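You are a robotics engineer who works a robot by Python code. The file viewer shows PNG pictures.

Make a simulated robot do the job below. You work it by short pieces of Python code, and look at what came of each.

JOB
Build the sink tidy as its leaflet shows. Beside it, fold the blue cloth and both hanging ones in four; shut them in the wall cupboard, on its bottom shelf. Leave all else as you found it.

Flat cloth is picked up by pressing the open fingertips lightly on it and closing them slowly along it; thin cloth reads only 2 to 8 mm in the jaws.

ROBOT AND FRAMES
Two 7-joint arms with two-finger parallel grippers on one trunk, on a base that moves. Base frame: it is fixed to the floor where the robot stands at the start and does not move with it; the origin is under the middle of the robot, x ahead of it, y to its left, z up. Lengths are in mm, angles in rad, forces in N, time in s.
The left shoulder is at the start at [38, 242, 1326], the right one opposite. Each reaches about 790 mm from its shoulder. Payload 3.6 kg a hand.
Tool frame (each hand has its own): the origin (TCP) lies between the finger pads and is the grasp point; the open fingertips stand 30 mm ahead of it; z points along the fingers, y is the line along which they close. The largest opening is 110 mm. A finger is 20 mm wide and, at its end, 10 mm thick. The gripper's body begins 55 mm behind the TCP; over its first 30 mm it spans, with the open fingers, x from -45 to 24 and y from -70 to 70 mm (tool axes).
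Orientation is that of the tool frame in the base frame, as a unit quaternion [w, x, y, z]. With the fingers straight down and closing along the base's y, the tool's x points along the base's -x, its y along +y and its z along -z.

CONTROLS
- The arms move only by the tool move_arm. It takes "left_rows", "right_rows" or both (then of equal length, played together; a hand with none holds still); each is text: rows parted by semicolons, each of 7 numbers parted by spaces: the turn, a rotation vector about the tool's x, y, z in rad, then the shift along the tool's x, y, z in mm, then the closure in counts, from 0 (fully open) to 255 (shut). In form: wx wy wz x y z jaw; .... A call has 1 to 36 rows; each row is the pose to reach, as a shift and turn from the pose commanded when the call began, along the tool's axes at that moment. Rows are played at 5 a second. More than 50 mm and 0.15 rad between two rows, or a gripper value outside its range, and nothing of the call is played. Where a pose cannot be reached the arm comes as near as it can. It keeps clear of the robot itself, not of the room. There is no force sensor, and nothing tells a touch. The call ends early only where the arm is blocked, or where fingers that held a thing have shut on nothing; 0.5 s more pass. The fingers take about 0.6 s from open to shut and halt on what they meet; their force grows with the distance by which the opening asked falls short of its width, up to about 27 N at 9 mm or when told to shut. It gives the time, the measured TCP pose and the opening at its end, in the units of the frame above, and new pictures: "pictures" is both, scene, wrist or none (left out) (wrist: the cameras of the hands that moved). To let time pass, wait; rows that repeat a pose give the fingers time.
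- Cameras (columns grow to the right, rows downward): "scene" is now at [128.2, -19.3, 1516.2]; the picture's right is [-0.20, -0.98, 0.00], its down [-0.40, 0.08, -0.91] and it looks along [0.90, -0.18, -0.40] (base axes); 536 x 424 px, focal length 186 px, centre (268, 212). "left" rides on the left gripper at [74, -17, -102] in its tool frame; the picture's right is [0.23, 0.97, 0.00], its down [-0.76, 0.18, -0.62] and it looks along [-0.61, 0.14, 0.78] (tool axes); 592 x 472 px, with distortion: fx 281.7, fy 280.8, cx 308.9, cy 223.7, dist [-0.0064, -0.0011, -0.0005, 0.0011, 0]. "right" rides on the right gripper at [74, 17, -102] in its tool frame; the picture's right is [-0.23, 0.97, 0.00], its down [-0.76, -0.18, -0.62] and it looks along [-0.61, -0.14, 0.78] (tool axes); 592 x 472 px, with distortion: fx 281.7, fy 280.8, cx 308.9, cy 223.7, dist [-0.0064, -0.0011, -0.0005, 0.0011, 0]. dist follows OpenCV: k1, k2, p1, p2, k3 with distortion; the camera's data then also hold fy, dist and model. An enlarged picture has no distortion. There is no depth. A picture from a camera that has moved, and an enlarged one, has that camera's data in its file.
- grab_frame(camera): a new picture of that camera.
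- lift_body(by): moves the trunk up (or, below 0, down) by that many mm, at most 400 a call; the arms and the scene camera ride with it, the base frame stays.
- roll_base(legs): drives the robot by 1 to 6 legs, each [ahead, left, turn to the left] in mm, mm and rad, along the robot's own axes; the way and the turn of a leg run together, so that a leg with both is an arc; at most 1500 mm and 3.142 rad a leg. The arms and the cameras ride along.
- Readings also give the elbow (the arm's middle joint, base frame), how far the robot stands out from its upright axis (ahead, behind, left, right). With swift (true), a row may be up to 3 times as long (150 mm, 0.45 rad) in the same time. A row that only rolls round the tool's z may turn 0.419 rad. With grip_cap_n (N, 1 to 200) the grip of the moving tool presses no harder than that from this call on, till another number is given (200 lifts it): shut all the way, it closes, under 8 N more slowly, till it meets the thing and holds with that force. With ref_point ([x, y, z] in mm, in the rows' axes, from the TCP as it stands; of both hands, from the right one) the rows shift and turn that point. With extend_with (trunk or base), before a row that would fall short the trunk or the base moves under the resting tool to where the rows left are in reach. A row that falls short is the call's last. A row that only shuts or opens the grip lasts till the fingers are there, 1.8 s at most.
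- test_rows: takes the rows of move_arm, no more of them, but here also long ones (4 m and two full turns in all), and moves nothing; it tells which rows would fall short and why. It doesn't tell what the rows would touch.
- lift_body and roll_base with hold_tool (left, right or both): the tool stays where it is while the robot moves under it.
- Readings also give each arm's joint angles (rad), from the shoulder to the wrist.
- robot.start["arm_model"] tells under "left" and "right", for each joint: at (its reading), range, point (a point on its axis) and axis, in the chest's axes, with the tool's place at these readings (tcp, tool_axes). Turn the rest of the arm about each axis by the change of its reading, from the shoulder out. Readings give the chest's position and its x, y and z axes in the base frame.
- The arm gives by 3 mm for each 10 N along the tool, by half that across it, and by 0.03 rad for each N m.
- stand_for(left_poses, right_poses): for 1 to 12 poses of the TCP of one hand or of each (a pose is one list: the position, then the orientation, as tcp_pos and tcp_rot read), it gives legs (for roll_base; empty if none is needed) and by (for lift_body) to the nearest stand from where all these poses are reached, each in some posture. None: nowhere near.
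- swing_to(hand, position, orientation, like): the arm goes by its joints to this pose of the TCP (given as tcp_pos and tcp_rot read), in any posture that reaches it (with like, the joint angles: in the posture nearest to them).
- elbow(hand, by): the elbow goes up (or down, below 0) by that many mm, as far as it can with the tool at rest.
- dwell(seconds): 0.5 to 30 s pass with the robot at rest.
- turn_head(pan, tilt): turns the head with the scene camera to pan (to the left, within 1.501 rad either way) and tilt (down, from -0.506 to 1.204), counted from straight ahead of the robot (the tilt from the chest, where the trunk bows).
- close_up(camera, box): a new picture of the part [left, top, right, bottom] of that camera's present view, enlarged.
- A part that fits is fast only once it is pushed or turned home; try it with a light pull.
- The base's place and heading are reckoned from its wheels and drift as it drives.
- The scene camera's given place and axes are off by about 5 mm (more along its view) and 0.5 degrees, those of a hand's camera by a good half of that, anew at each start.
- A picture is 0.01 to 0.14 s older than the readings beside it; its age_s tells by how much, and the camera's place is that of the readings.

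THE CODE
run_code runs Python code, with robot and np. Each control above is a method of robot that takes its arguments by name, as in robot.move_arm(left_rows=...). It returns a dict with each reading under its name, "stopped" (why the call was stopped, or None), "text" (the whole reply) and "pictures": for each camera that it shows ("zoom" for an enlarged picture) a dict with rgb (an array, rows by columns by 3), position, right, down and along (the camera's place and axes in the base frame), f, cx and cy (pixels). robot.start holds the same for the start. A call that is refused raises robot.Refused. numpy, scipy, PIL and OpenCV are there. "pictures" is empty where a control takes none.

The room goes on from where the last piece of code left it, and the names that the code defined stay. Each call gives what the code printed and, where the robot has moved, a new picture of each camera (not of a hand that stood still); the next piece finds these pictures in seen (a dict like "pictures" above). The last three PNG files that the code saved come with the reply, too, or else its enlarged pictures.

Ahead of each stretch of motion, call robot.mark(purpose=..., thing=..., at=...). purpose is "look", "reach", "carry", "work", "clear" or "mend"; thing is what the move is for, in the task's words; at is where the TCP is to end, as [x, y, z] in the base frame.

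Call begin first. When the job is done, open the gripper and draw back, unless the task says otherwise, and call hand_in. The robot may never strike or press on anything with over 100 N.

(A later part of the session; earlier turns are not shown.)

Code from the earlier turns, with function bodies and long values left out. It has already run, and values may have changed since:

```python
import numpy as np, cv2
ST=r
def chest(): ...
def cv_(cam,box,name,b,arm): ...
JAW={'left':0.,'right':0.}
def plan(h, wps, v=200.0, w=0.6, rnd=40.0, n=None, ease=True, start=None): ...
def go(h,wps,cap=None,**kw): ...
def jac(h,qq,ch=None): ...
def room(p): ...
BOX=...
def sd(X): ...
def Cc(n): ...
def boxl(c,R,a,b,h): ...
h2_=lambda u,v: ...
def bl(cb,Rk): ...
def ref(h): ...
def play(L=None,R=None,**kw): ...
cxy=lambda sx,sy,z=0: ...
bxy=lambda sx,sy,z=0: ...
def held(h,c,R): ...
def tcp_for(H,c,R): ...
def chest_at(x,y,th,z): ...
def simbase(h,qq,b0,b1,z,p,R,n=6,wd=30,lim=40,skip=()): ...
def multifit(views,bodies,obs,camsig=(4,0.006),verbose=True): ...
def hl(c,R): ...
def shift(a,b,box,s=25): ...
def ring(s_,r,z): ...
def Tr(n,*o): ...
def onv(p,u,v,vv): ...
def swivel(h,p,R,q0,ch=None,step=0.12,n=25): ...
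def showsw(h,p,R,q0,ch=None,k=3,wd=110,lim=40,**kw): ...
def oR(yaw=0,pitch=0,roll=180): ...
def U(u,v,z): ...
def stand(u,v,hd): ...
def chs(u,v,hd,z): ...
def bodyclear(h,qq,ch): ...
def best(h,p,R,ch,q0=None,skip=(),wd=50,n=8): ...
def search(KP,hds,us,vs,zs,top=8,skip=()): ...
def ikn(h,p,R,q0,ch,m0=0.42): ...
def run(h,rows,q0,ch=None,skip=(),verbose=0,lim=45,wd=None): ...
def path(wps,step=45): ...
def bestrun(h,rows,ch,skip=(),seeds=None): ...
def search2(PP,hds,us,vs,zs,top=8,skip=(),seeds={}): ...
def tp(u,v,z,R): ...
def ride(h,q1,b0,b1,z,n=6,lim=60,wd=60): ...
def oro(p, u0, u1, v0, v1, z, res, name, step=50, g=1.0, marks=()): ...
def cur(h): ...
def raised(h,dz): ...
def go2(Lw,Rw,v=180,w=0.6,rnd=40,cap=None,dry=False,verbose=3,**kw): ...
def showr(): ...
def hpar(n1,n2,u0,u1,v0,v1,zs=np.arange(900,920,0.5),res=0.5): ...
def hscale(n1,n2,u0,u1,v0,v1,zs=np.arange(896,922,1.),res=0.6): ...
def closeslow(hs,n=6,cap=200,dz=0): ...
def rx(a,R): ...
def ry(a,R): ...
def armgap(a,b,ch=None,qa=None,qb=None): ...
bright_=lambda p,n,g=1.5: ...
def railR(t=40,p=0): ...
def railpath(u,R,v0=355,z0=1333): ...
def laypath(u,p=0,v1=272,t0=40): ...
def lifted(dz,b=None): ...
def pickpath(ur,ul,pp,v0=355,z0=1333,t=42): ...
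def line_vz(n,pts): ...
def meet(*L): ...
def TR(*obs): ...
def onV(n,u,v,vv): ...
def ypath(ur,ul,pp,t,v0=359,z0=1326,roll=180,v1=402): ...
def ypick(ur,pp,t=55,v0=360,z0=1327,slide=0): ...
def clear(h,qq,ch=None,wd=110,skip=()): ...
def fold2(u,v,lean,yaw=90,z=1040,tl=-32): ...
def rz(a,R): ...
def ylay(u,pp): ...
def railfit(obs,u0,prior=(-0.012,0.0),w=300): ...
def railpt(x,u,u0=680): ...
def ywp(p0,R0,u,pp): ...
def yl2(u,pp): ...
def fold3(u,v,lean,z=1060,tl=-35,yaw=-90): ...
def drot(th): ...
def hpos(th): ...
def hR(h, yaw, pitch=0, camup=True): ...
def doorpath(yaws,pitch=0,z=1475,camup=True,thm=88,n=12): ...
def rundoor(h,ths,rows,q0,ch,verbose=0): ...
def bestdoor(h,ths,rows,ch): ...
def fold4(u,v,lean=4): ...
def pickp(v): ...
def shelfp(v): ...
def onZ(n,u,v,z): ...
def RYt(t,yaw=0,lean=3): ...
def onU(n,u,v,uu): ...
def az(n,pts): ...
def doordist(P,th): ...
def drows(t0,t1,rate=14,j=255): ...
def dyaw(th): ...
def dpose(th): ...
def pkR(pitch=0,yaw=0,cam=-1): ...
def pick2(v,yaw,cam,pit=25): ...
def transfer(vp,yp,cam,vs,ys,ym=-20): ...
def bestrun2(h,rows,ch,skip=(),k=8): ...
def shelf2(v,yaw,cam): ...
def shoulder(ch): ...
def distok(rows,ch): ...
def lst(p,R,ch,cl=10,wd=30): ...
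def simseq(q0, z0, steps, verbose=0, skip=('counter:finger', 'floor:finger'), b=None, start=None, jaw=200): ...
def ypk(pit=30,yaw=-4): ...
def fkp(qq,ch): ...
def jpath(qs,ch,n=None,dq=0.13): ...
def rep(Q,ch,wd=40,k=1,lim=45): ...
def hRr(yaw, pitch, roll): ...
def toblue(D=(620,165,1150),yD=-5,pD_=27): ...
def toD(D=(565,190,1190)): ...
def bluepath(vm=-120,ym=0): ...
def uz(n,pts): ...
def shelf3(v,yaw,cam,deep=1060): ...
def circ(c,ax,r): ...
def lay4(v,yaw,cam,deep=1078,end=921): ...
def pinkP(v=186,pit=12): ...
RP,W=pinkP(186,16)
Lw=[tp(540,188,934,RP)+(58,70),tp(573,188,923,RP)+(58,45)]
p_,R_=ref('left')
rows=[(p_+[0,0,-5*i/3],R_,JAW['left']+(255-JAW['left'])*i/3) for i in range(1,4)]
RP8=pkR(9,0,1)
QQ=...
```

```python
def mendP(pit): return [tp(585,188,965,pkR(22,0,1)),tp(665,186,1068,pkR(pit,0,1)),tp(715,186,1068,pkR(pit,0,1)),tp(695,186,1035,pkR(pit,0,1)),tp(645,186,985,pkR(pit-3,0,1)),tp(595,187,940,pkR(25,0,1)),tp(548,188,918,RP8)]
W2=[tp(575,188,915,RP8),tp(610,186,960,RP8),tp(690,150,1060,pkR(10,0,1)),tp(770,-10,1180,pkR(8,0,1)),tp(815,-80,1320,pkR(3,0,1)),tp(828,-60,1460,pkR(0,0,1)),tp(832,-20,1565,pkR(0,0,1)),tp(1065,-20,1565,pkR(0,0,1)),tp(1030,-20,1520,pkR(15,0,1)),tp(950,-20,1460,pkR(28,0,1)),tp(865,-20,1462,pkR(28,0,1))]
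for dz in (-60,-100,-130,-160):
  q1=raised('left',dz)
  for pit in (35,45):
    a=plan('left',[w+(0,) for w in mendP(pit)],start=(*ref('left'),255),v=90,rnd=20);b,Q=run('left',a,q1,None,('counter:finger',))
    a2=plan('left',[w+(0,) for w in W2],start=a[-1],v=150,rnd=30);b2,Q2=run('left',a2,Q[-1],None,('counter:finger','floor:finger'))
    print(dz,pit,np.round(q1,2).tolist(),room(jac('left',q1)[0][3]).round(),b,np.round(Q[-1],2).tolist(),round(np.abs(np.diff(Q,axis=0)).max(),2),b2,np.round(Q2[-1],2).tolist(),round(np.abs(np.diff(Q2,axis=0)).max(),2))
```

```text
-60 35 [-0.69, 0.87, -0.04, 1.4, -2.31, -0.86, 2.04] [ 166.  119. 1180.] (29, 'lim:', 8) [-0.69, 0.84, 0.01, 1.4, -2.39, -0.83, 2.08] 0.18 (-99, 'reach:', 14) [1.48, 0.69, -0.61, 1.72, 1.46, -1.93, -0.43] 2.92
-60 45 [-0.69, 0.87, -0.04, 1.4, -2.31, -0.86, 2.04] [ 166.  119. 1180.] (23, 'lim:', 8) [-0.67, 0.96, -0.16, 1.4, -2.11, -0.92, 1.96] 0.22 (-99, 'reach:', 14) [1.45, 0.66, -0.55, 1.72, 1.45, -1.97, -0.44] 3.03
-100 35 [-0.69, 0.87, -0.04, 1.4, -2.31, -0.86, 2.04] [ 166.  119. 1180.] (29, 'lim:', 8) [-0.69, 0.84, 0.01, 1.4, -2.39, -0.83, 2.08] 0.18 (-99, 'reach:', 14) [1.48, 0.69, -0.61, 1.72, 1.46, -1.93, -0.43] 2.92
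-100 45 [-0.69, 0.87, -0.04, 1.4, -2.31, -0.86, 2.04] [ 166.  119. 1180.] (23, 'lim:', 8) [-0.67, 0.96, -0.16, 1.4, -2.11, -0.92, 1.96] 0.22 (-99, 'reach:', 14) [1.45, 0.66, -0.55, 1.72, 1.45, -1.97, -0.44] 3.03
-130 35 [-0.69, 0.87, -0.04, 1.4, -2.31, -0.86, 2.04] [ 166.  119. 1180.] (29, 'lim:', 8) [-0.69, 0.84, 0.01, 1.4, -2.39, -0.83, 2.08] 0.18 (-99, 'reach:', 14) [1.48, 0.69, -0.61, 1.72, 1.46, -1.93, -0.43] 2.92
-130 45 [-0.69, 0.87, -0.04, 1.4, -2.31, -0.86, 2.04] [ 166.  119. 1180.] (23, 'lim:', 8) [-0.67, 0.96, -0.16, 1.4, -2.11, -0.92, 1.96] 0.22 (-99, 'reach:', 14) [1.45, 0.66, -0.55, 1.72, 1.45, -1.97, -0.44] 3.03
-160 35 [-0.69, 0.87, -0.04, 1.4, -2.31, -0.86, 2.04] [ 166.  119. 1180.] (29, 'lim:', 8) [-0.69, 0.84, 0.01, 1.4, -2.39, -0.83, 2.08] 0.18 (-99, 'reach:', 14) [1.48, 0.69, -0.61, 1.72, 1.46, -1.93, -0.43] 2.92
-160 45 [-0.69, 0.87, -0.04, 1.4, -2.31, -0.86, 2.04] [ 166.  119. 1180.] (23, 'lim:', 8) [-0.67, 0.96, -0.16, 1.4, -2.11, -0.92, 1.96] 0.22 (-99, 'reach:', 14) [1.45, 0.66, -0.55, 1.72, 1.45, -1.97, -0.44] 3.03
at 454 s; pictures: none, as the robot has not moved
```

```python
def mendP(pit,v): return [tp(580,180,965,pkR(18,0,1)),tp(650,(v+188)/2,1062,pkR(pit*0.65,0,1)),tp(715,v,1068,pkR(pit,0,1)),tp(695,v,1035,pkR(pit,0,1)),tp(645,v,985,pkR(pit-3,0,1)),tp(595,v,940,pkR(25,0,1)),tp(548,v,918,RP8)]
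def carryP(v): return [tp(575,v,915,RP8),tp(610,v,960,RP8),tp(700,v-30,1060,pkR(10,0,1)),tp(775,-30,1190,pkR(8,0,1)),tp(815,-80,1320,pkR(3,0,1)),tp(828,-60,1460,pkR(0,0,1)),tp(832,-20,1565,pkR(0,0,1)),tp(1065,-20,1565,pkR(0,0,1)),tp(1030,-20,1520,pkR(15,0,1)),tp(950,-20,1460,pkR(28,0,1)),tp(865,-20,1462,pkR(28,0,1))]
for dz in (0,-20,-35):
  q1=raised('left',dz)
  for pit,v in ((35,60),(45,60),(35,100),(45,30)):
    a=plan('left',[w+(0,) for w in mendP(pit,v)],start=(*ref('left'),255),v=100,rnd=20);b,Q=run('left',a,q1,None,('counter:finger',))
    a2=plan('left',[w+(0,) for w in carryP(v)],start=a[-1],v=150,rnd=30);b2,Q2=run('left',a2,Q[-1],None,('counter:finger','floor:finger'))
    print(dz,pit,v,room(jac('left',q1)[0][3]).round(),b,np.round(Q[-1],2).tolist(),round(np.abs(np.diff(Q,axis=0)).max(),2),b2,np.round(Q2[-1],2).tolist(),round(np.abs(np.diff(Q2,axis=0)).max(),2))
```

```text
0 35 60 [ 256.  180. 1231.] (19, 'door:upper', 10) [-0.71, 0.85, -0.28, 1.74, -1.86, -0.83, 1.41] 0.42 (12, 'ceil:body', 31) [1.43, 0.63, -0.51, 1.72, 1.44, -2.0, -0.44] 0.36
0 45 60 [ 256.  180. 1231.] (-64, 'door:upper', 16) [-0.72, 0.83, -0.26, 1.74, -1.9, -0.81, 1.42] 0.88 (12, 'ceil:body', 31) [1.43, 0.63, -0.5, 1.72, 1.44, -2.01, -0.44] 0.42
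0 35 100 [ 256.  180. 1231.] (13, 'door:upper', 10) [-0.66, 0.27, 0.4, 1.65, -0.74, 0.66, -0.82] 0.46 (12, 'ceil:body', 32) [1.4, 0.58, -0.44, 1.72, 1.42, -2.07, -0.45] 0.23
0 45 30 [ 256.  180. 1231.] (8, 'door:upper', 11) [-0.66, 0.01, 0.42, 1.78, -1.07, 0.68, -0.71] 0.47 (12, 'ceil:body', 31) [1.42, 0.61, -0.48, 1.72, 1.43, -2.04, -0.45] 0.31
-20 35 60 [ 205.  157. 1211.] (-99, 'reach:', 20) [-0.48, 1.09, -0.73, 1.74, -1.44, -1.16, 1.38] 1.1 (12, 'ceil:body', 31) [1.49, 0.71, -0.63, 1.72, 1.47, -1.91, -0.43] 0.23
-20 45 60 [ 205.  157. 1211.] (-66, 'door:upper', 10) [-0.62, 0.04, 0.5, 1.73, -1.13, 0.74, -0.65] 1.06 (12, 'ceil:body', 31) [1.44, 0.64, -0.52, 1.72, 1.44, -2.0, -0.44] 0.36
-20 35 100 [ 205.  157. 1211.] (-69, 'door:upper', 11) [-0.59, 0.14, 0.53, 1.65, -1.07, 0.78, -0.65] 0.9 (12, 'ceil:body', 32) [1.45, 0.65, -0.54, 1.72, 1.45, -1.98, -0.44] 0.3
-20 45 30 [ 205.  157. 1211.] (-99, 'reach:', 21) [-0.67, 0.86, -0.4, 1.79, -1.73, -0.88, 1.27] 0.99 (12, 'ceil:body', 31) [1.44, 0.64, -0.52, 1.72, 1.44, -2.0, -0.44] 0.24
-35 35 60 [ 183.  140. 1197.] (-99, 'reach:', 20) [-0.45, 1.11, -0.77, 1.74, -1.42, -1.19, 1.38] 0.94 (12, 'ceil:body', 31) [1.5, 0.71, -0.64, 1.72, 1.47, -1.9, -0.43] 0.23
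-35 45 60 [ 183.  140. 1197.] (-53, 'door:upper', 16) [-0.63, 0.07, 0.46, 1.73, -1.05, 0.71, -0.68] 0.91 (12, 'ceil:body', 31) [1.43, 0.63, -0.5, 1.72, 1.44, -2.01, -0.44] 0.27
-35 35 100 [ 183.  140. 1197.] (-6, 'door:upper', 19) [-0.7, 0.93, -0.28, 1.65, -1.85, -0.89, 1.55] 0.61 (12, 'ceil:body', 32) [1.45, 0.66, -0.55, 1.72, 1.45, -1.97, -0.44] 0.29
-35 45 30 [ 183.  140. 1197.] (-99, 'reach:', 14) [-0.66, 0.02, 0.42, 1.78, -1.06, 0.67, -0.71] 1.04 (12, 'ceil:body', 31) [1.42, 0.61, -0.47, 1.72, 1.43, -2.04, -0.45] 0.29
at 454 s; pictures: none, as the robot has not moved
```

```python
import inspect
showr()
print(BOX)
```

```text
left [515.9 187.6 921.4] d [-0.5 -0.3  0.7] w 7.9 el [ 256.  180. 1231.] [-0.24, 1.26, -1.02, 1.4, -1.41, -1.35, 1.87]
right [ 759.8 -509.5 1302.3] d [0. 0. 0.] w 40.0 el [ 581. -795. 1352.] [1.55, 0.91, -1.1, 2.15, -2.51, 2.0, 1.46]
{'counter': ([580, -2000, 0], [1200, 430, 912]), 'wall': ([-900, 422, 0], [1300, 900, 2500]), 'back': ([1162, -2000, 1417], [1500, 900, 2500]), 'rail': ([250, 350, 1322], [950, 430, 1345]), 'ledge': ([1050, -800, 1380], [1200, -330, 1750]), 'tidy': ([np.float64(614.9016767559556), np.float64(-286.29066425218855), 900], [np.float64(729.9016767559556), np.float64(-114.29066425218852), 1037]), 'gsponge': ([np.float64(1039.3060680884432), np.float64(37.32498734424986), 900], [np.float64(1145.3060680884432), np.float64(121.32498734424986), 940]), 'floor': ([879, -283, 1417], [1200, 222, 1437]), 'ceil': ([886, -283, 1651], [1200, 222, 1672]), 'sideR': ([881, -283, 1417], [1200, -262, 2200]), 'sideL': ([884, 200, 1417], [1200, 222, 2200]), 'door': ([362, 183, 1417], [868, 206, 2200]), 'lowh': ([535, -190, 740], [600, -100, 875]), 'dh': ([402, 203, 1444], [414, 252, 1608])}
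at 454 s; pictures: none, as the robot has not moved
```

```python
from PIL import Image
a=robot.grab_frame(camera='scene')['pictures']['scene'];b=robot.grab_frame(camera='left')['pictures']['left']
Image.fromarray(a['rgb']).resize((1072,848)).save('s.png');Image.fromarray(b['rgb']).resize((1184,944)).save('l.png')
```

```text
at 454 s; pictures: s.png, l.png
```

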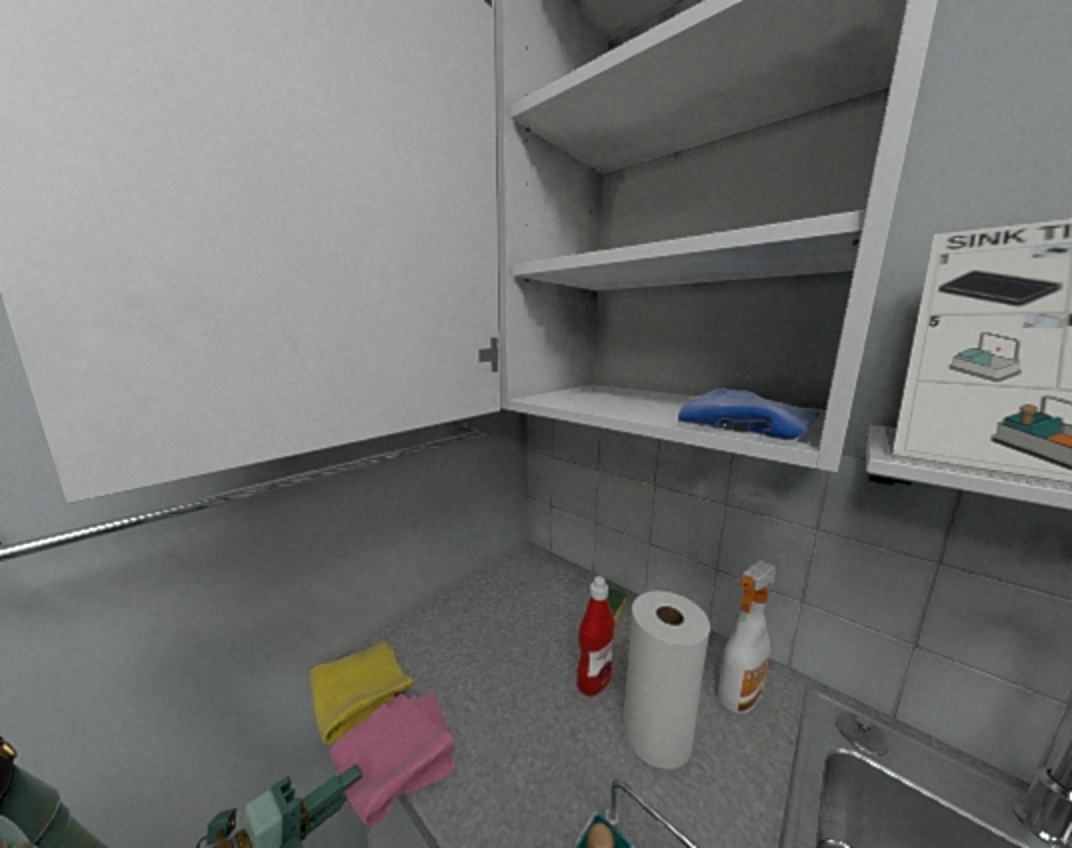

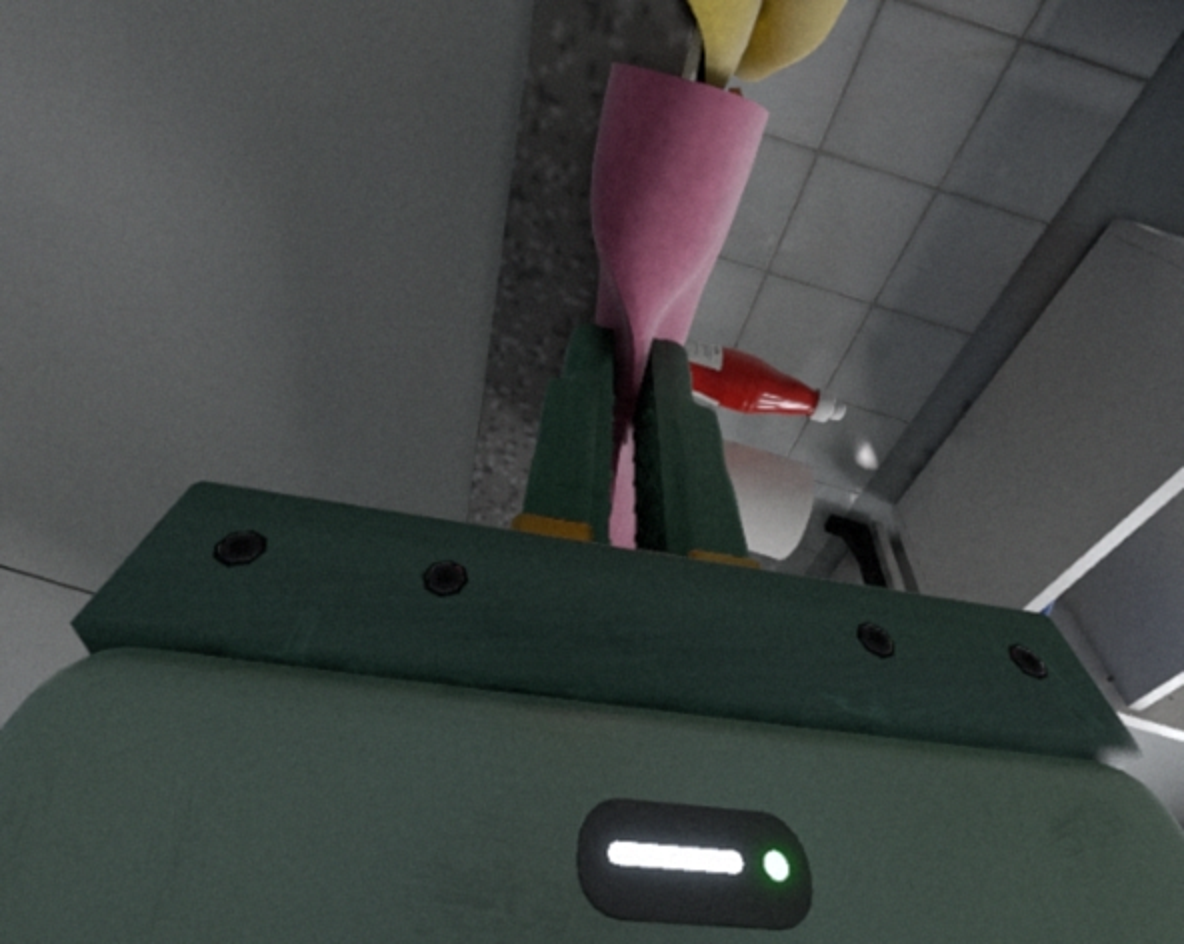

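```python
p=cv_('scene',(140,310,250,420),'pk1',10,None);Image.fromarray(p['rgb']).save('pk1.png');print(p['rgb'].shape)
p=cv_('scene',(325,160,430,240),'bl1',10,None);Image.fromarray(p['rgb']).save('bl1.png')
```

```text
(424, 536, 3)
at 454 s; pictures: pk1.png, bl1.png
```

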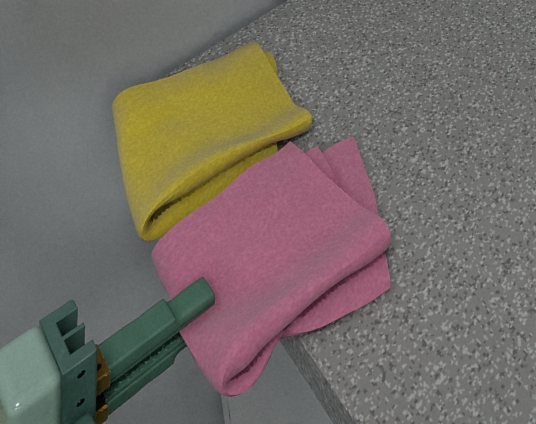

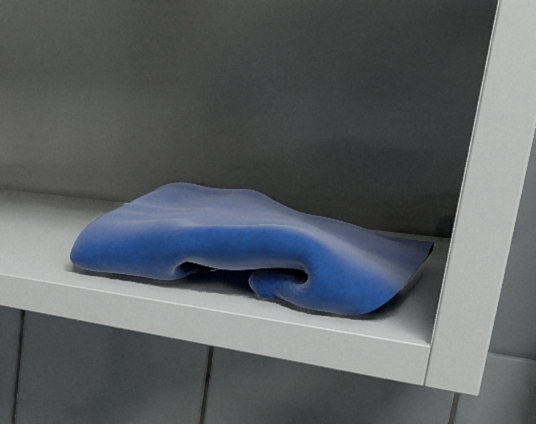

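```python
q0=np.array(ST['left_joint angles'])
ch=chest()
for pit in (10,18,25):
  for v1,v2 in((150,70),(130,40)):
    w=[tp(590,180,968,pkR(9+(pit-9)*.4,0,1)),tp(660,v1,1050,pkR(pit,0,1)),tp(715,v2,1120,pkR(pit,0,1))]
    rows=plan('left',w,start=(*ref('left'),JAW['left']),v=90)
    b,Q=run('left',rows,q0,ch,('counter:finger','floor:finger'),0)
    print(pit,v1,v2,b,np.round(Q[-1],2).tolist(),room(jac('left',Q[-1],ch)[0][3]).round(),np.abs(np.diff(Q,axis=0)).max().round(2))
    w2=[tp(775,0,1200,pkR(8,0,1)),tp(812,-60,1320,pkR(3,0,1)),tp(815,-50,1460,pkR(-5,0,1)),tp(812,-20,1590,pkR(-12,0,1)),tp(1070,-20,1588,pkR(-12,0,1))]+lay4(-20,0,1)
    rows2=plan('left',w2,start=rows[-1],v=120)
    b,Q2=run('left',rows2,Q[-1],ch,('counter:finger','floor:finger'),0)
    print('    ',b,len(rows2),np.round(Q2[-1],2).tolist(),np.abs(np.diff(Q2,axis=0)).max().round(2))
```

```text
10 150 70 (53, 'door:upper', 13) [0.08, 1.51, -0.74, 2.19, -0.64, -0.84, 0.81] [ 294.  205. 1313.] 0.1
     (11, 'ceil:body', 30) 50 [1.74, 0.64, -0.95, 1.35, 1.54, -1.72, -0.58] 0.21
10 130 40 (43, 'lim:', 19) [0.11, 1.43, -0.76, 2.25, -0.53, -0.9, 0.66] [ 297.  201. 1290.] 0.11
     (10, 'ceil:body', 29) 49 [1.75, 0.65, -0.97, 1.35, 1.54, -1.71, -0.58] 0.22
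18 150 70 (33, 'door:upper', 12) [0.05, 1.56, -0.64, 2.24, -0.35, -0.75, 0.58] [ 295.  207. 1331.] 0.13
     (11, 'ceil:body', 30) 50 [1.7, 0.62, -0.89, 1.35, 1.51, -1.76, -0.58] 0.2
18 130 40 (33, 'lim:', 19) [0.11, 1.47, -0.68, 2.3, -0.22, -0.84, 0.42] [ 297.  204. 1305.] 0.12
     (11, 'ceil:body', 29) 49 [1.72, 0.63, -0.91, 1.35, 1.52, -1.74, -0.58] 0.21
25 150 70 (18, 'door:upper', 13) [-0.09, 1.6, -0.43, 2.26, -0.03, -0.7, 0.33] [ 297.  207. 1344.] 0.14
     (11, 'ceil:body', 30) 50 [1.65, 0.58, -0.78, 1.35, 1.47, -1.83, -0.59] 0.2
25 130 40 (25, 'door:upper', 12) [0.06, 1.48, -0.52, 2.32, 0.12, -0.82, 0.16] [ 297.  204. 1308.] 0.14
     (11, 'ceil:body', 29) 49 [1.67, 0.6, -0.82, 1.35, 1.49, -1.8, -0.58] 0.2
at 454 s; pictures: none, as the robot has not moved
```

```python
robot.mark(purpose='carry',thing='pink cloth',at=[float(x) for x in tp(715,70,1120,pkR(10,0,1))[0]])
w=[tp(590,180,968,pkR(9.4,0,1)),tp(660,150,1050,pkR(10,0,1)),tp(715,70,1120,pkR(10,0,1))]
go('left',w,v=90);showr()
p=cv_('scene',(200,270,310,380),'pk2',10,None);Image.fromarray(p['rgb']).save('pk2.png')
```

```text
left [ 684.3   70.9 1126.4] d [-1.1  1.   1.2] w 7.7 el [ 294.  204. 1316.] [0.05, 1.52, -0.73, 2.19, -0.65, -0.85, 0.83]
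right [ 759.9 -509.5 1302.3] d [0. 0. 0.] w 40.0 el [ 581. -795. 1352.] [1.55, 0.91, -1.1, 2.15, -2.51, 2.0, 1.46]
at 458 s; pictures: scene, left, pk2.png
```

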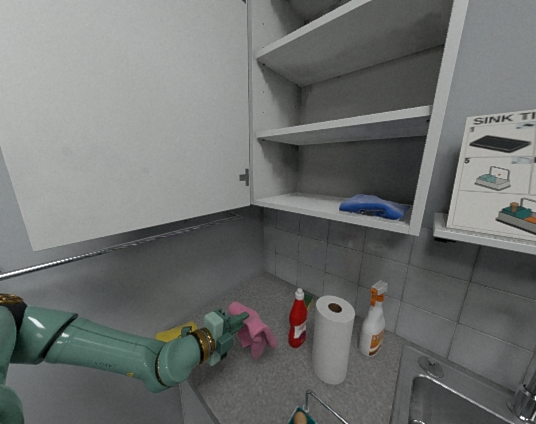

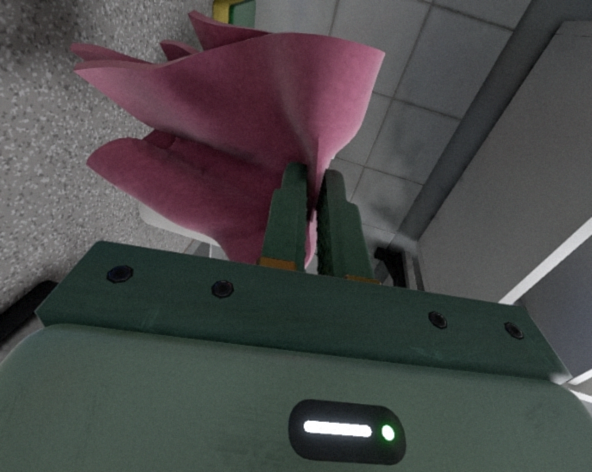

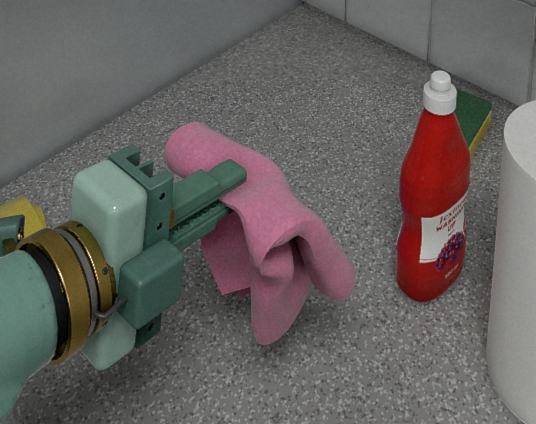

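```python
p=cv_('scene',(220,295,290,365),'pk3',10,None);Image.fromarray(p['rgb']).resize((1072,848),Image.LANCZOS).save('pk3.png')
p=cv_('left',(40,0,400,290),'pk4',10,None);Image.fromarray(p['rgb']).resize((1184,944),Image.LANCZOS).save('pk4.png')
```

```text
at 458 s; pictures: pk3.png, pk4.png
```

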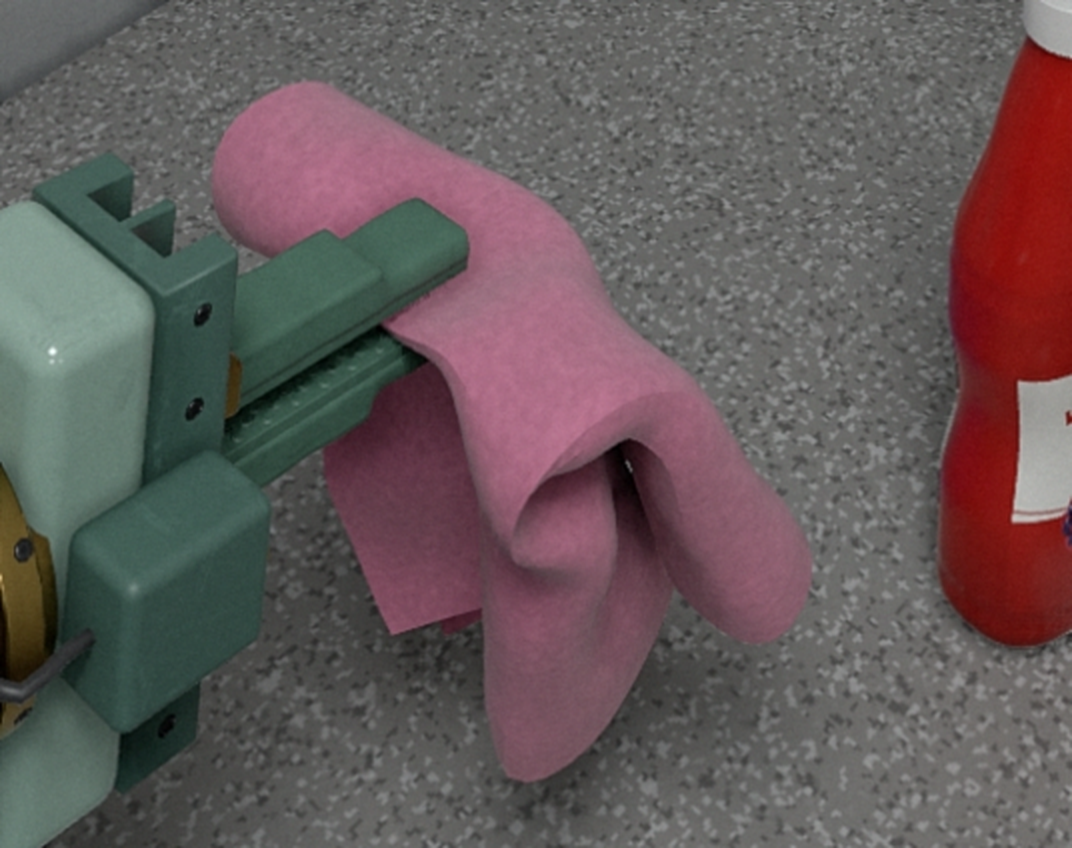

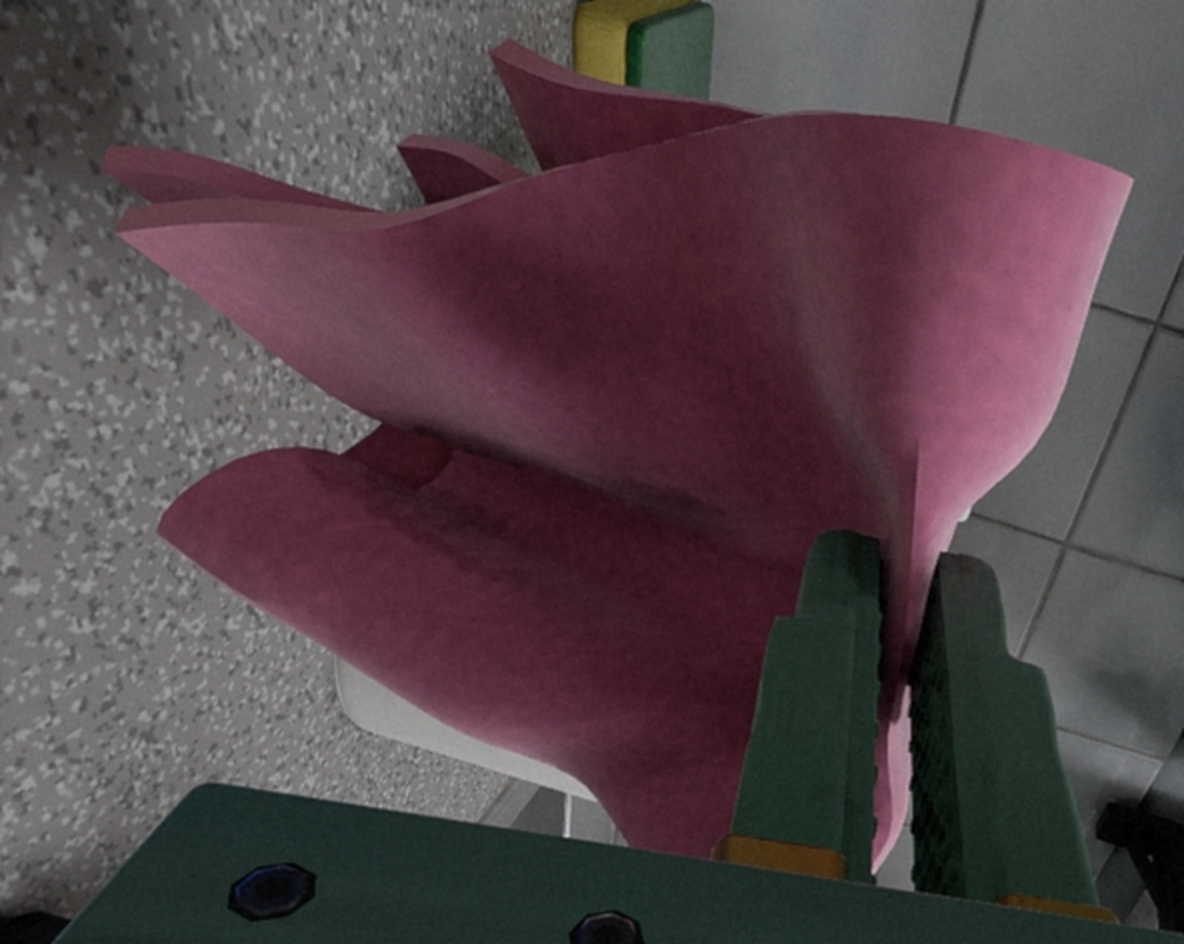

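```python
print('lowL',TR(('pk3',392,633),('pk4',120,233)))
print('lowL2',TR(('pk3',445,632),('pk4',108,165)))
print('lowR',TR(('pk3',525,780),('pk4',160,530)))
print('spineL',TR(('pk3',235,125),('pk4',1130,180)))
```

```text
lowL (array([716.7,  92.3, 987.8]), array([1.9, 1.9]))
lowL2 (array([738.1,  94.9, 967.4]), array([2.1, 2.1]))
lowR (array([714.7,  40.7, 982.4]), array([1.5, 1.5]))
spineL (array([ 703.6,  135.7, 1131.8]), array([2.3, 2.3]))
at 458 s; pictures: none, as the robot has not moved
```

```python
q0=np.array(ST['left_joint angles']);ch=chest();SK=('counter:finger','floor:finger')
def pushin(v,yaw,cam,pit,uend=1020,zend=1485):
    t=np.tan(np.radians(yaw))
    return [tp(u,v+(u-1000)*t,z,pkR(p_,yaw,cam))+(0,s) for u,z,p_,s in((815,1500,pit*0.6,110),(890,1503,pit*0.85,70),(uend,zend,pit,60))]
for pit in(20,25,30):
  for ue in (1020,1060):
    w=[tp(772,5,1205,pkR(8,0,1)),tp(800,-50,1320,pkR(5,0,1)),tp(803,-45,1430,pkR(7,0,1))]+pushin(-20,0,1,pit,ue)
    rows=plan('left',w,start=(*ref('left'),JAW['left']),v=120)
    b,Q=run('left',rows,q0,ch,SK,0)
    print(pit,ue,b,len(rows),np.round(Q[-1],2).tolist(),room(jac('left',Q[-1],ch)[0][3]).round(),np.abs(np.diff(Q,axis=0)).max().round(2),{k:v for k,v in clear('left',Q[-1],ch,10,SK).items() if v[0]<50})
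```

```text
20 1020 (12, 'floor:body', 35) 37 [1.67, 0.4, -0.77, 0.95, 1.09, -1.25, -0.96] [ 583.   24. 1390.] 0.14 {'floor': (12, 'body')}
20 1060 (12, 'floor:body', 38) 41 [1.81, 0.22, -0.77, 0.47, 1.08, -1.02, -1.25] [ 594.  -31. 1432.] 0.14 {'floor': (12, 'body'), 'ceil': (45, 'fore')}
25 1020 (18, 'door:upper', 20) 38 [1.74, 0.35, -0.78, 0.82, 1.16, -1.33, -1.0] [ 586.    9. 1411.] 0.14 {'floor': (22, 'body'), 'ceil': (46, 'wrist')}
25 1060 (-99, 'reach:', 39) 41 [1.9, 0.15, -0.83, 0.26, 1.19, -1.04, -1.34] [ 590.  -54. 1460.] 0.22 {'floor': (18, 'body'), 'ceil': (32, 'fore')}
30 1020 (13, 'door:upper', 20) 38 [1.83, 0.28, -0.79, 0.63, 1.22, -1.38, -1.06] [ 587.  -12. 1436.] 0.14 {'floor': (32, 'body'), 'ceil': (28, 'wrist')}
30 1060 (-99, 'reach:', 38) 41 [1.94, 0.15, -1.02, 0.26, 1.37, -1.09, -1.3] [ 588.  -55. 1466.] 0.32 {'floor': (22, 'body'), 'ceil': (26, 'fore')}
at 458 s; pictures: none, as the robot has not moved
```

```python
w=[tp(772,5,1205,pkR(8,0,1)),tp(800,-60,1320,pkR(4,0,1)),tp(803,-65,1430,pkR(4,0,1)),tp(815,-40,1500,pkR(10,0,1))+(0,110),tp(885,-22,1503,pkR(20,0,1))+(0,70),tp(1020,-20,1487,pkR(27,0,1))+(0,60)]
rows=plan('left',w,start=(*ref('left'),JAW['left']),v=120)
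b,Q=run('left',rows,q0,ch,SK,2,lim=60);print(b)
```

```text
l 0 [ 688.   67. 1129.] el [ 294.  205. 1311.] [0.07, 1.5, -0.72, 2.2, -0.61, -0.84, 0.78] {'lim': (53, '')}
l 2 [ 708.   45. 1158.] el [ 301.  202. 1294.] [0.17, 1.44, -0.68, 2.25, -0.39, -0.83, 0.54] {'lim': (43, '')}
l 4 [ 730.   19. 1191.] el [ 318.  196. 1270.] [0.32, 1.34, -0.68, 2.29, -0.13, -0.88, 0.27] {'lim': (35, '')}
l 6 [ 746.   -5. 1227.] el [ 343.  189. 1253.] [0.47, 1.24, -0.69, 2.32, 0.08, -0.98, 0.1] {'lim': (28, '')}
l 8 [ 757.  -28. 1267.] el [ 371.  179. 1242.] [0.61, 1.15, -0.7, 2.35, 0.26, -1.11, -0.01] {'lim': (22, '')}
l 10 [ 766.  -50. 1308.] el [ 405.  166. 1236.] [0.76, 1.05, -0.7, 2.36, 0.41, -1.25, -0.08] {'lim': (20, '')}
l 12 [ 771.  -61. 1352.] el [ 434.  157. 1245.] [0.9, 0.98, -0.69, 2.36, 0.58, -1.38, -0.12] {'lim': (22, '')}
l 14 [ 772.  -63. 1399.] el [ 457.  152. 1265.] [1.05, 0.94, -0.67, 2.33, 0.77, -1.49, -0.16] {'lim': (27, '')}
l 16 [ 776.  -59. 1443.] el [ 475.  147. 1290.] [1.2, 0.91, -0.65, 2.26, 0.95, -1.58, -0.2] {'lim': (40, '')}
l 18 [ 783.  -47. 1483.] el [ 489.  142. 1319.] [1.35, 0.88, -0.64, 2.14, 1.15, -1.65, -0.26] {'door': (41, 'fore')}
l 20 [ 799.  -37. 1505.] el [ 502.  133. 1338.] [1.45, 0.83, -0.65, 2.0, 1.25, -1.69, -0.34] {'door': (31, 'upper')}
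l 22 [ 825.  -30. 1510.] el [ 516.  121. 1348.] [1.5, 0.78, -0.67, 1.85, 1.29, -1.7, -0.41] {'door': (30, 'upper')}
l 24 [ 851.  -25. 1511.] el [ 530.  107. 1359.] [1.55, 0.71, -0.69, 1.7, 1.32, -1.71, -0.49] {'door': (34, 'upper')}
l 26 [ 876.  -22. 1511.] el [ 542.   93. 1365.] [1.58, 0.66, -0.71, 1.57, 1.3, -1.68, -0.57] {'door': (42, 'upper')}
l 28 [ 899.  -21. 1509.] el [ 553.   79. 1370.] [1.6, 0.6, -0.72, 1.45, 1.27, -1.63, -0.64] {'ceil': (52, 'body'), 'door': (52, 'upper')}
l 30 [ 923.  -21. 1507.] el [ 563.   64. 1377.] [1.63, 0.54, -0.73, 1.31, 1.24, -1.58, -0.71] {'floor': (46, 'body'), 'ceil': (47, 'body')}
l 32 [ 946.  -21. 1505.] el [ 572.   46. 1387.] [1.66, 0.48, -0.74, 1.16, 1.22, -1.53, -0.8] {'floor': (33, 'body'), 'ceil': (48, 'body')}
l 34 [ 970.  -20. 1503.] el [ 581.   26. 1401.] [1.71, 0.41, -0.75, 0.98, 1.19, -1.46, -0.9] {'floor': (28, 'body'), 'ceil': (50, 'body')}
l 36 [ 990.  -20. 1501.] el [ 587.    3. 1418.] [1.76, 0.33, -0.76, 0.78, 1.17, -1.38, -1.01] {'floor': (28, 'body'), 'ceil': (39, 'wrist')}
l 37 [ 993.  -20. 1501.] el [ 587.   -1. 1421.] [1.77, 0.32, -0.76, 0.74, 1.17, -1.36, -1.03] {'floor': (28, 'body'), 'ceil': (37, 'wrist')}
(20, 'lim:', 10)
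at 458 s; pictures: none, as the robot has not moved
```

```python
robot.mark(purpose='carry',thing='pink cloth',at=[float(x) for x in tp(1020,-20,1487,pkR(27,0,1))[0]])
go('left',w[:4],v=120);showr()
p=cv_('scene',(270,140,430,270),'pk5',10,None);Image.fromarray(p['rgb']).resize((1072,848),Image.LANCZOS).save('pk5.png')
```

```text
left [ 783.5  -40.3 1506.4] d [-2.  -0.1  1.2] w 7.7 el [ 493.  140. 1338.] [1.45, 0.87, -0.65, 2.07, 1.25, -1.7, -0.29]
right [ 760.  -509.6 1302.1] d [0. 0. 0.] w 40.0 el [ 581. -796. 1351.] [1.56, 0.91, -1.1, 2.15, -2.51, 2.0, 1.46]
at 463 s; pictures: scene, left, pk5.png
```

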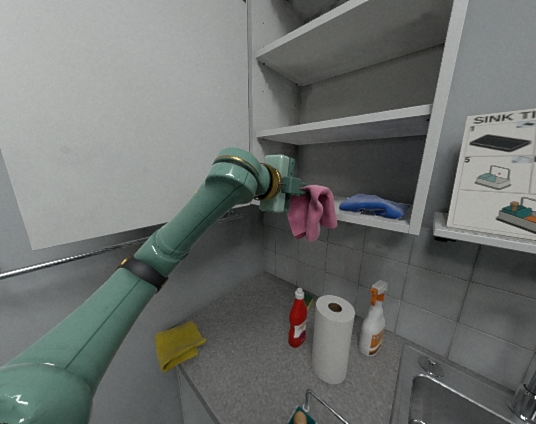

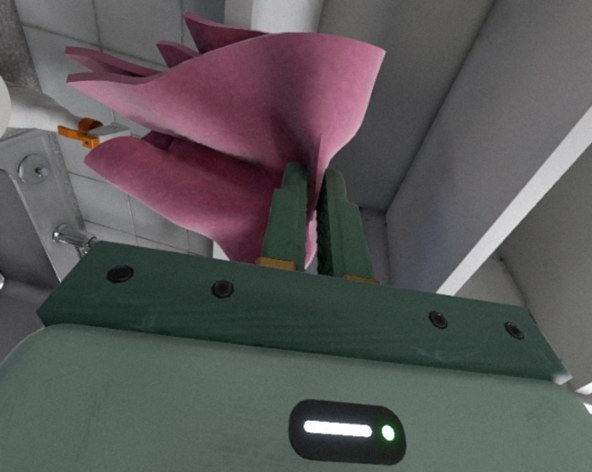

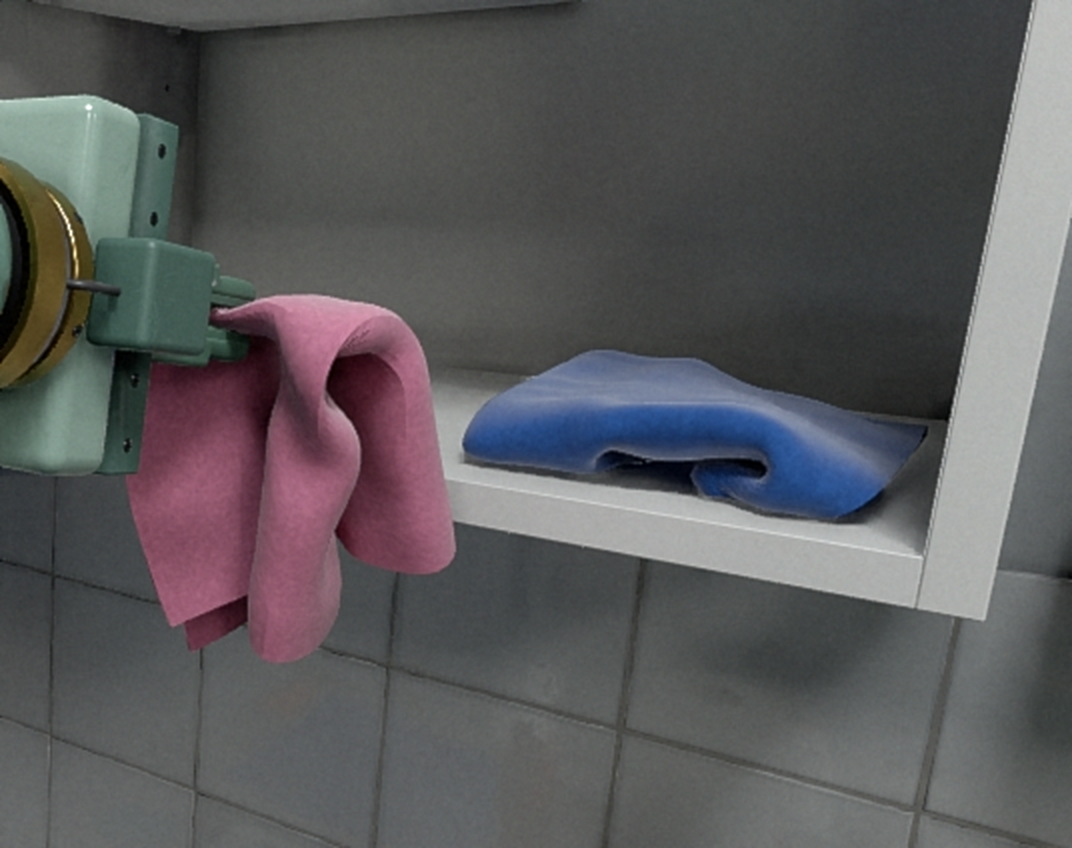

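```python
go('left',[tp(885,-16,1503,pkR(20,0,1))+(0,70),tp(1015,-15,1488,pkR(27,0,1))+(0,60)],v=70);showr()
p=cv_('scene',(270,140,430,270),'pk6',10,None);Image.fromarray(p['rgb']).resize((1072,848),Image.LANCZOS).save('pk6.png')
```

```text
off left [-2.2  1.1  2.1] 0.007
left [ 985.9  -14.1 1503.7] d [-2.2  1.1  2.1] w 7.5 el [ 584.   10. 1416.] [1.77, 0.35, -0.76, 0.81, 1.19, -1.39, -1.0]
right [ 760.  -509.6 1302.2] d [0. 0. 0.] w 40.0 el [ 581. -796. 1351.] [1.56, 0.9, -1.1, 2.15, -2.51, 2.0, 1.46]
at 468 s; pictures: scene, left, pk6.png
```

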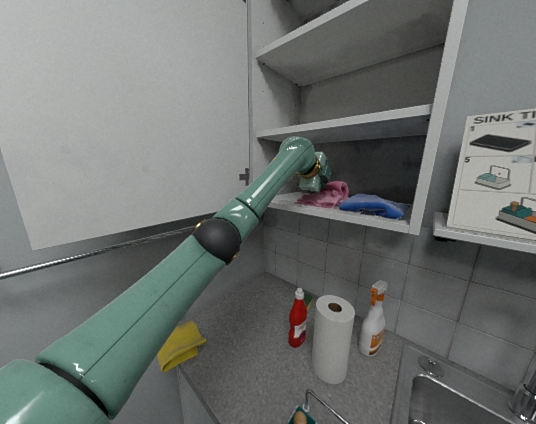

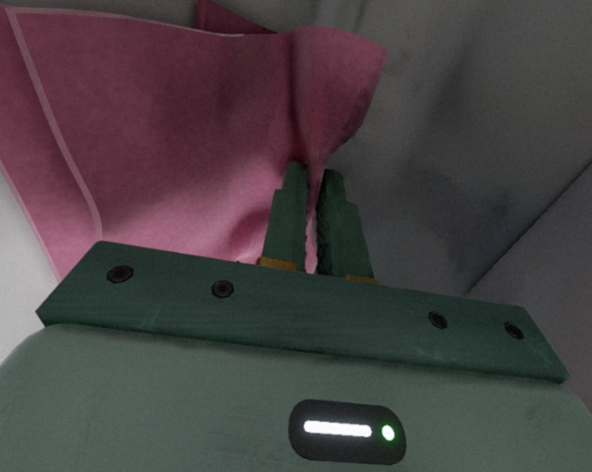

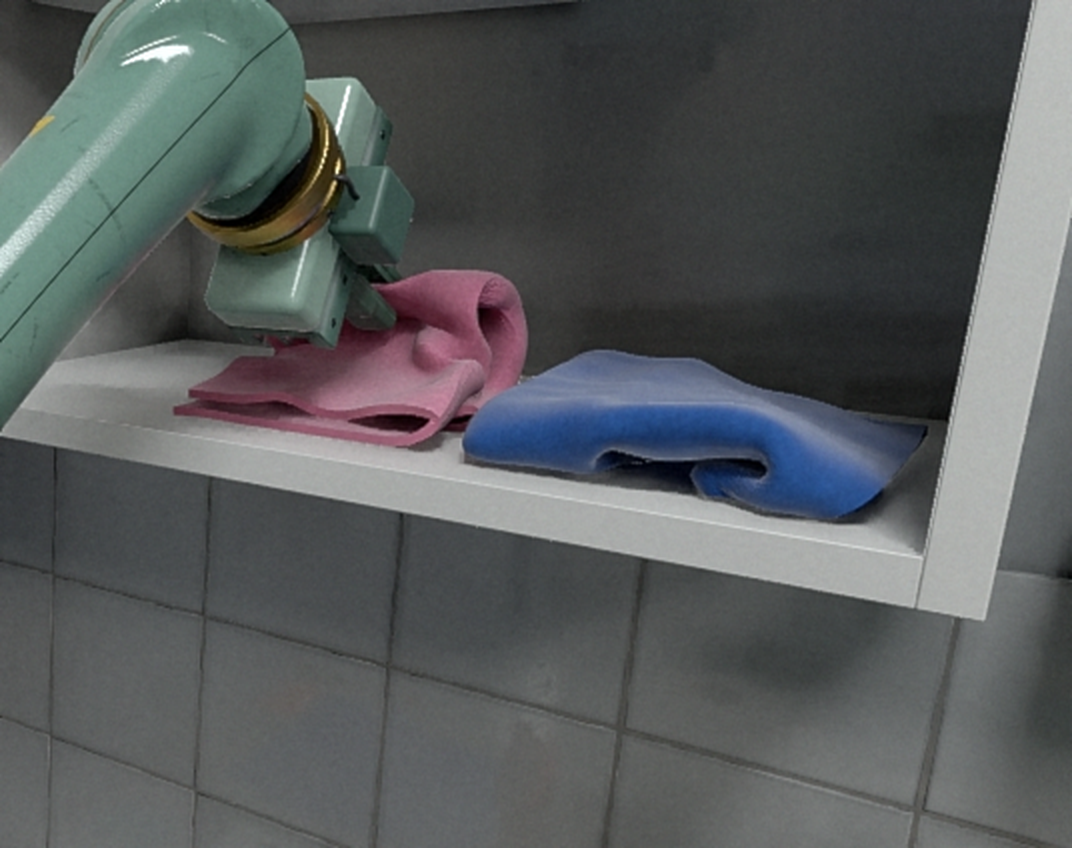

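```python
p=cv_('scene',(290,170,360,225),'pk7',10,None);Image.fromarray(bright_(p['rgb']) if False else np.clip(p['rgb']*1.5,0,255).astype(np.uint8)).resize((1072,848),Image.LANCZOS).save('pk7.png')
p=cv_('left',(0,0,420,335),'pk8',10,None);Image.fromarray(np.clip(p['rgb']*1.8,0,255).astype(np.uint8)).resize((1184,944),Image.LANCZOS).save('pk8.png')
```

```text
at 468 s; pictures: pk7.png, pk8.png
```

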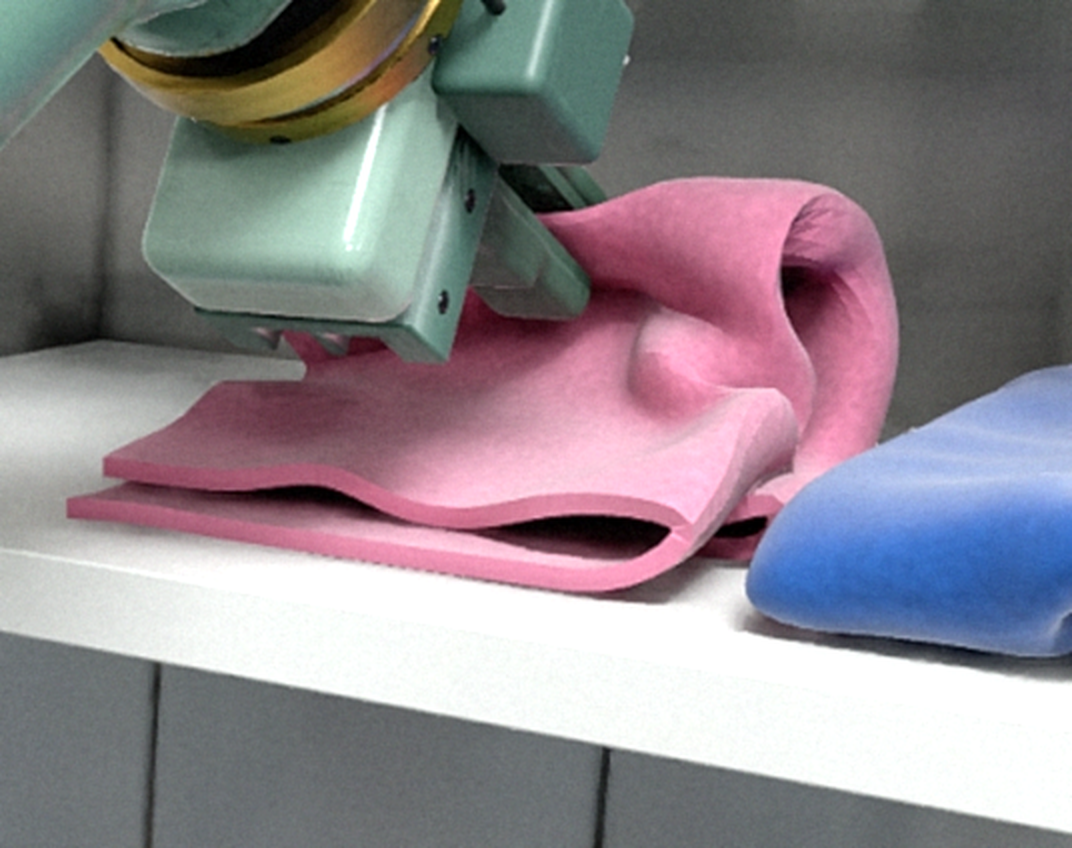

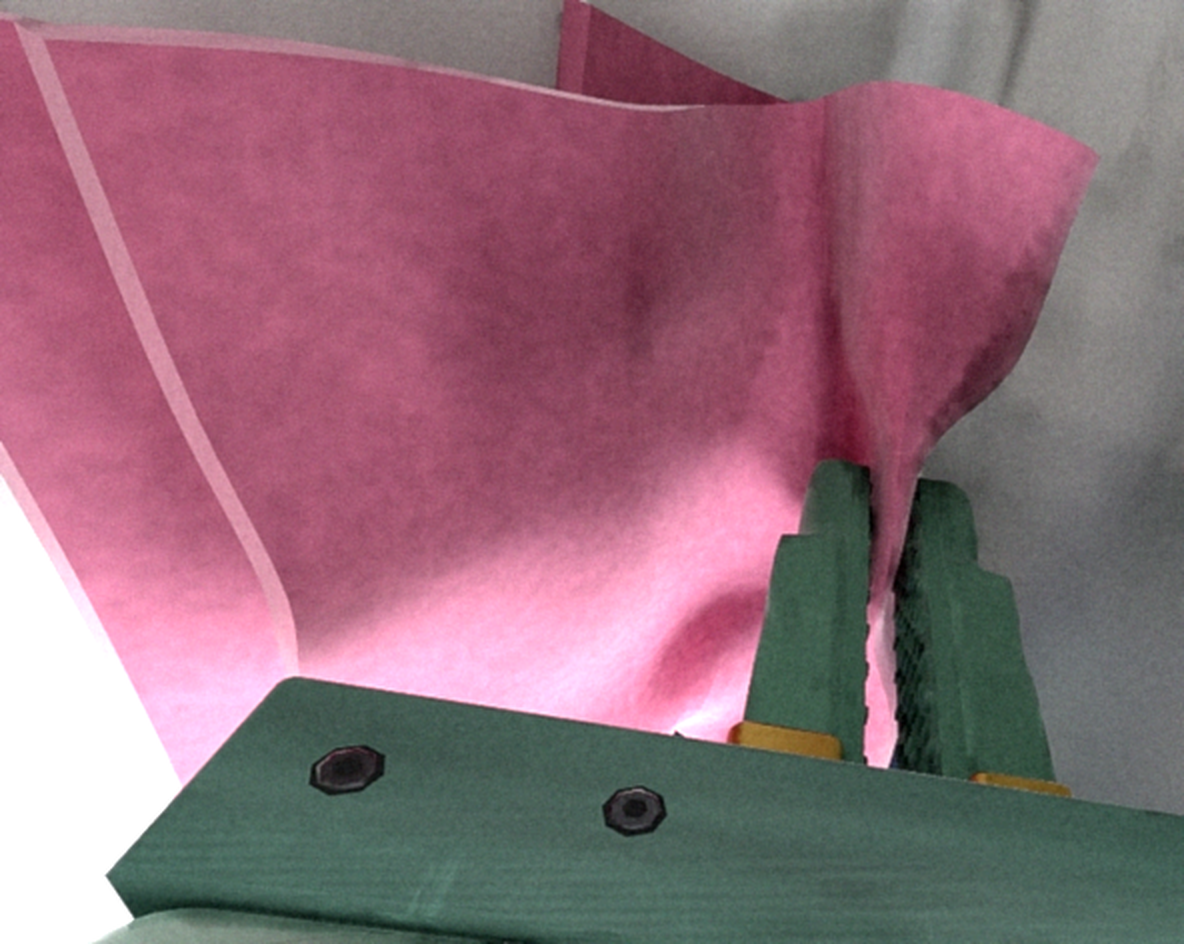

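```python
print('top layer corner',TR(('pk7',105,466),('pk8',28,28)))
print('2nd corner',onZ('pk7',70,515,1437),'2nd right',onZ('pk7',610,590,1437))
print('under corner L',onZ('pk8',575,0,1440),onZ('pk8',575,0,1450), 'under right',onZ('pk7',735,560,1437))
print('spine L',onZ('pk8',1098,157,1500),onZ('pk8',1098,157,1510))
print('shelf edge',onZ('pk7',300,590,1437),onZ('pk7',800,657,1437),'blue corner',onZ('pk7',790,625,1438))
```

```text
top layer corner (array([ 924.5,   44.1, 1445.6]), array([1.5, 1.5]))
2nd corner [ 913.3   43.7 1437. ] 2nd right [ 920.1  -72.8 1437. ]
under corner L [ 983.8   53.  1440. ] [ 973.1   53.7 1450. ] under right [ 964.4  -80.5 1437. ]
spine L [1035.4   51.  1500. ] [ 987.9   53.9 1510. ]
shelf edge [ 879.7  -28.8 1437. ] [ 890.4 -118.9 1437. ] blue corner [ 909.4 -110.4 1438. ]
at 468 s; pictures: none, as the robot has not moved
```

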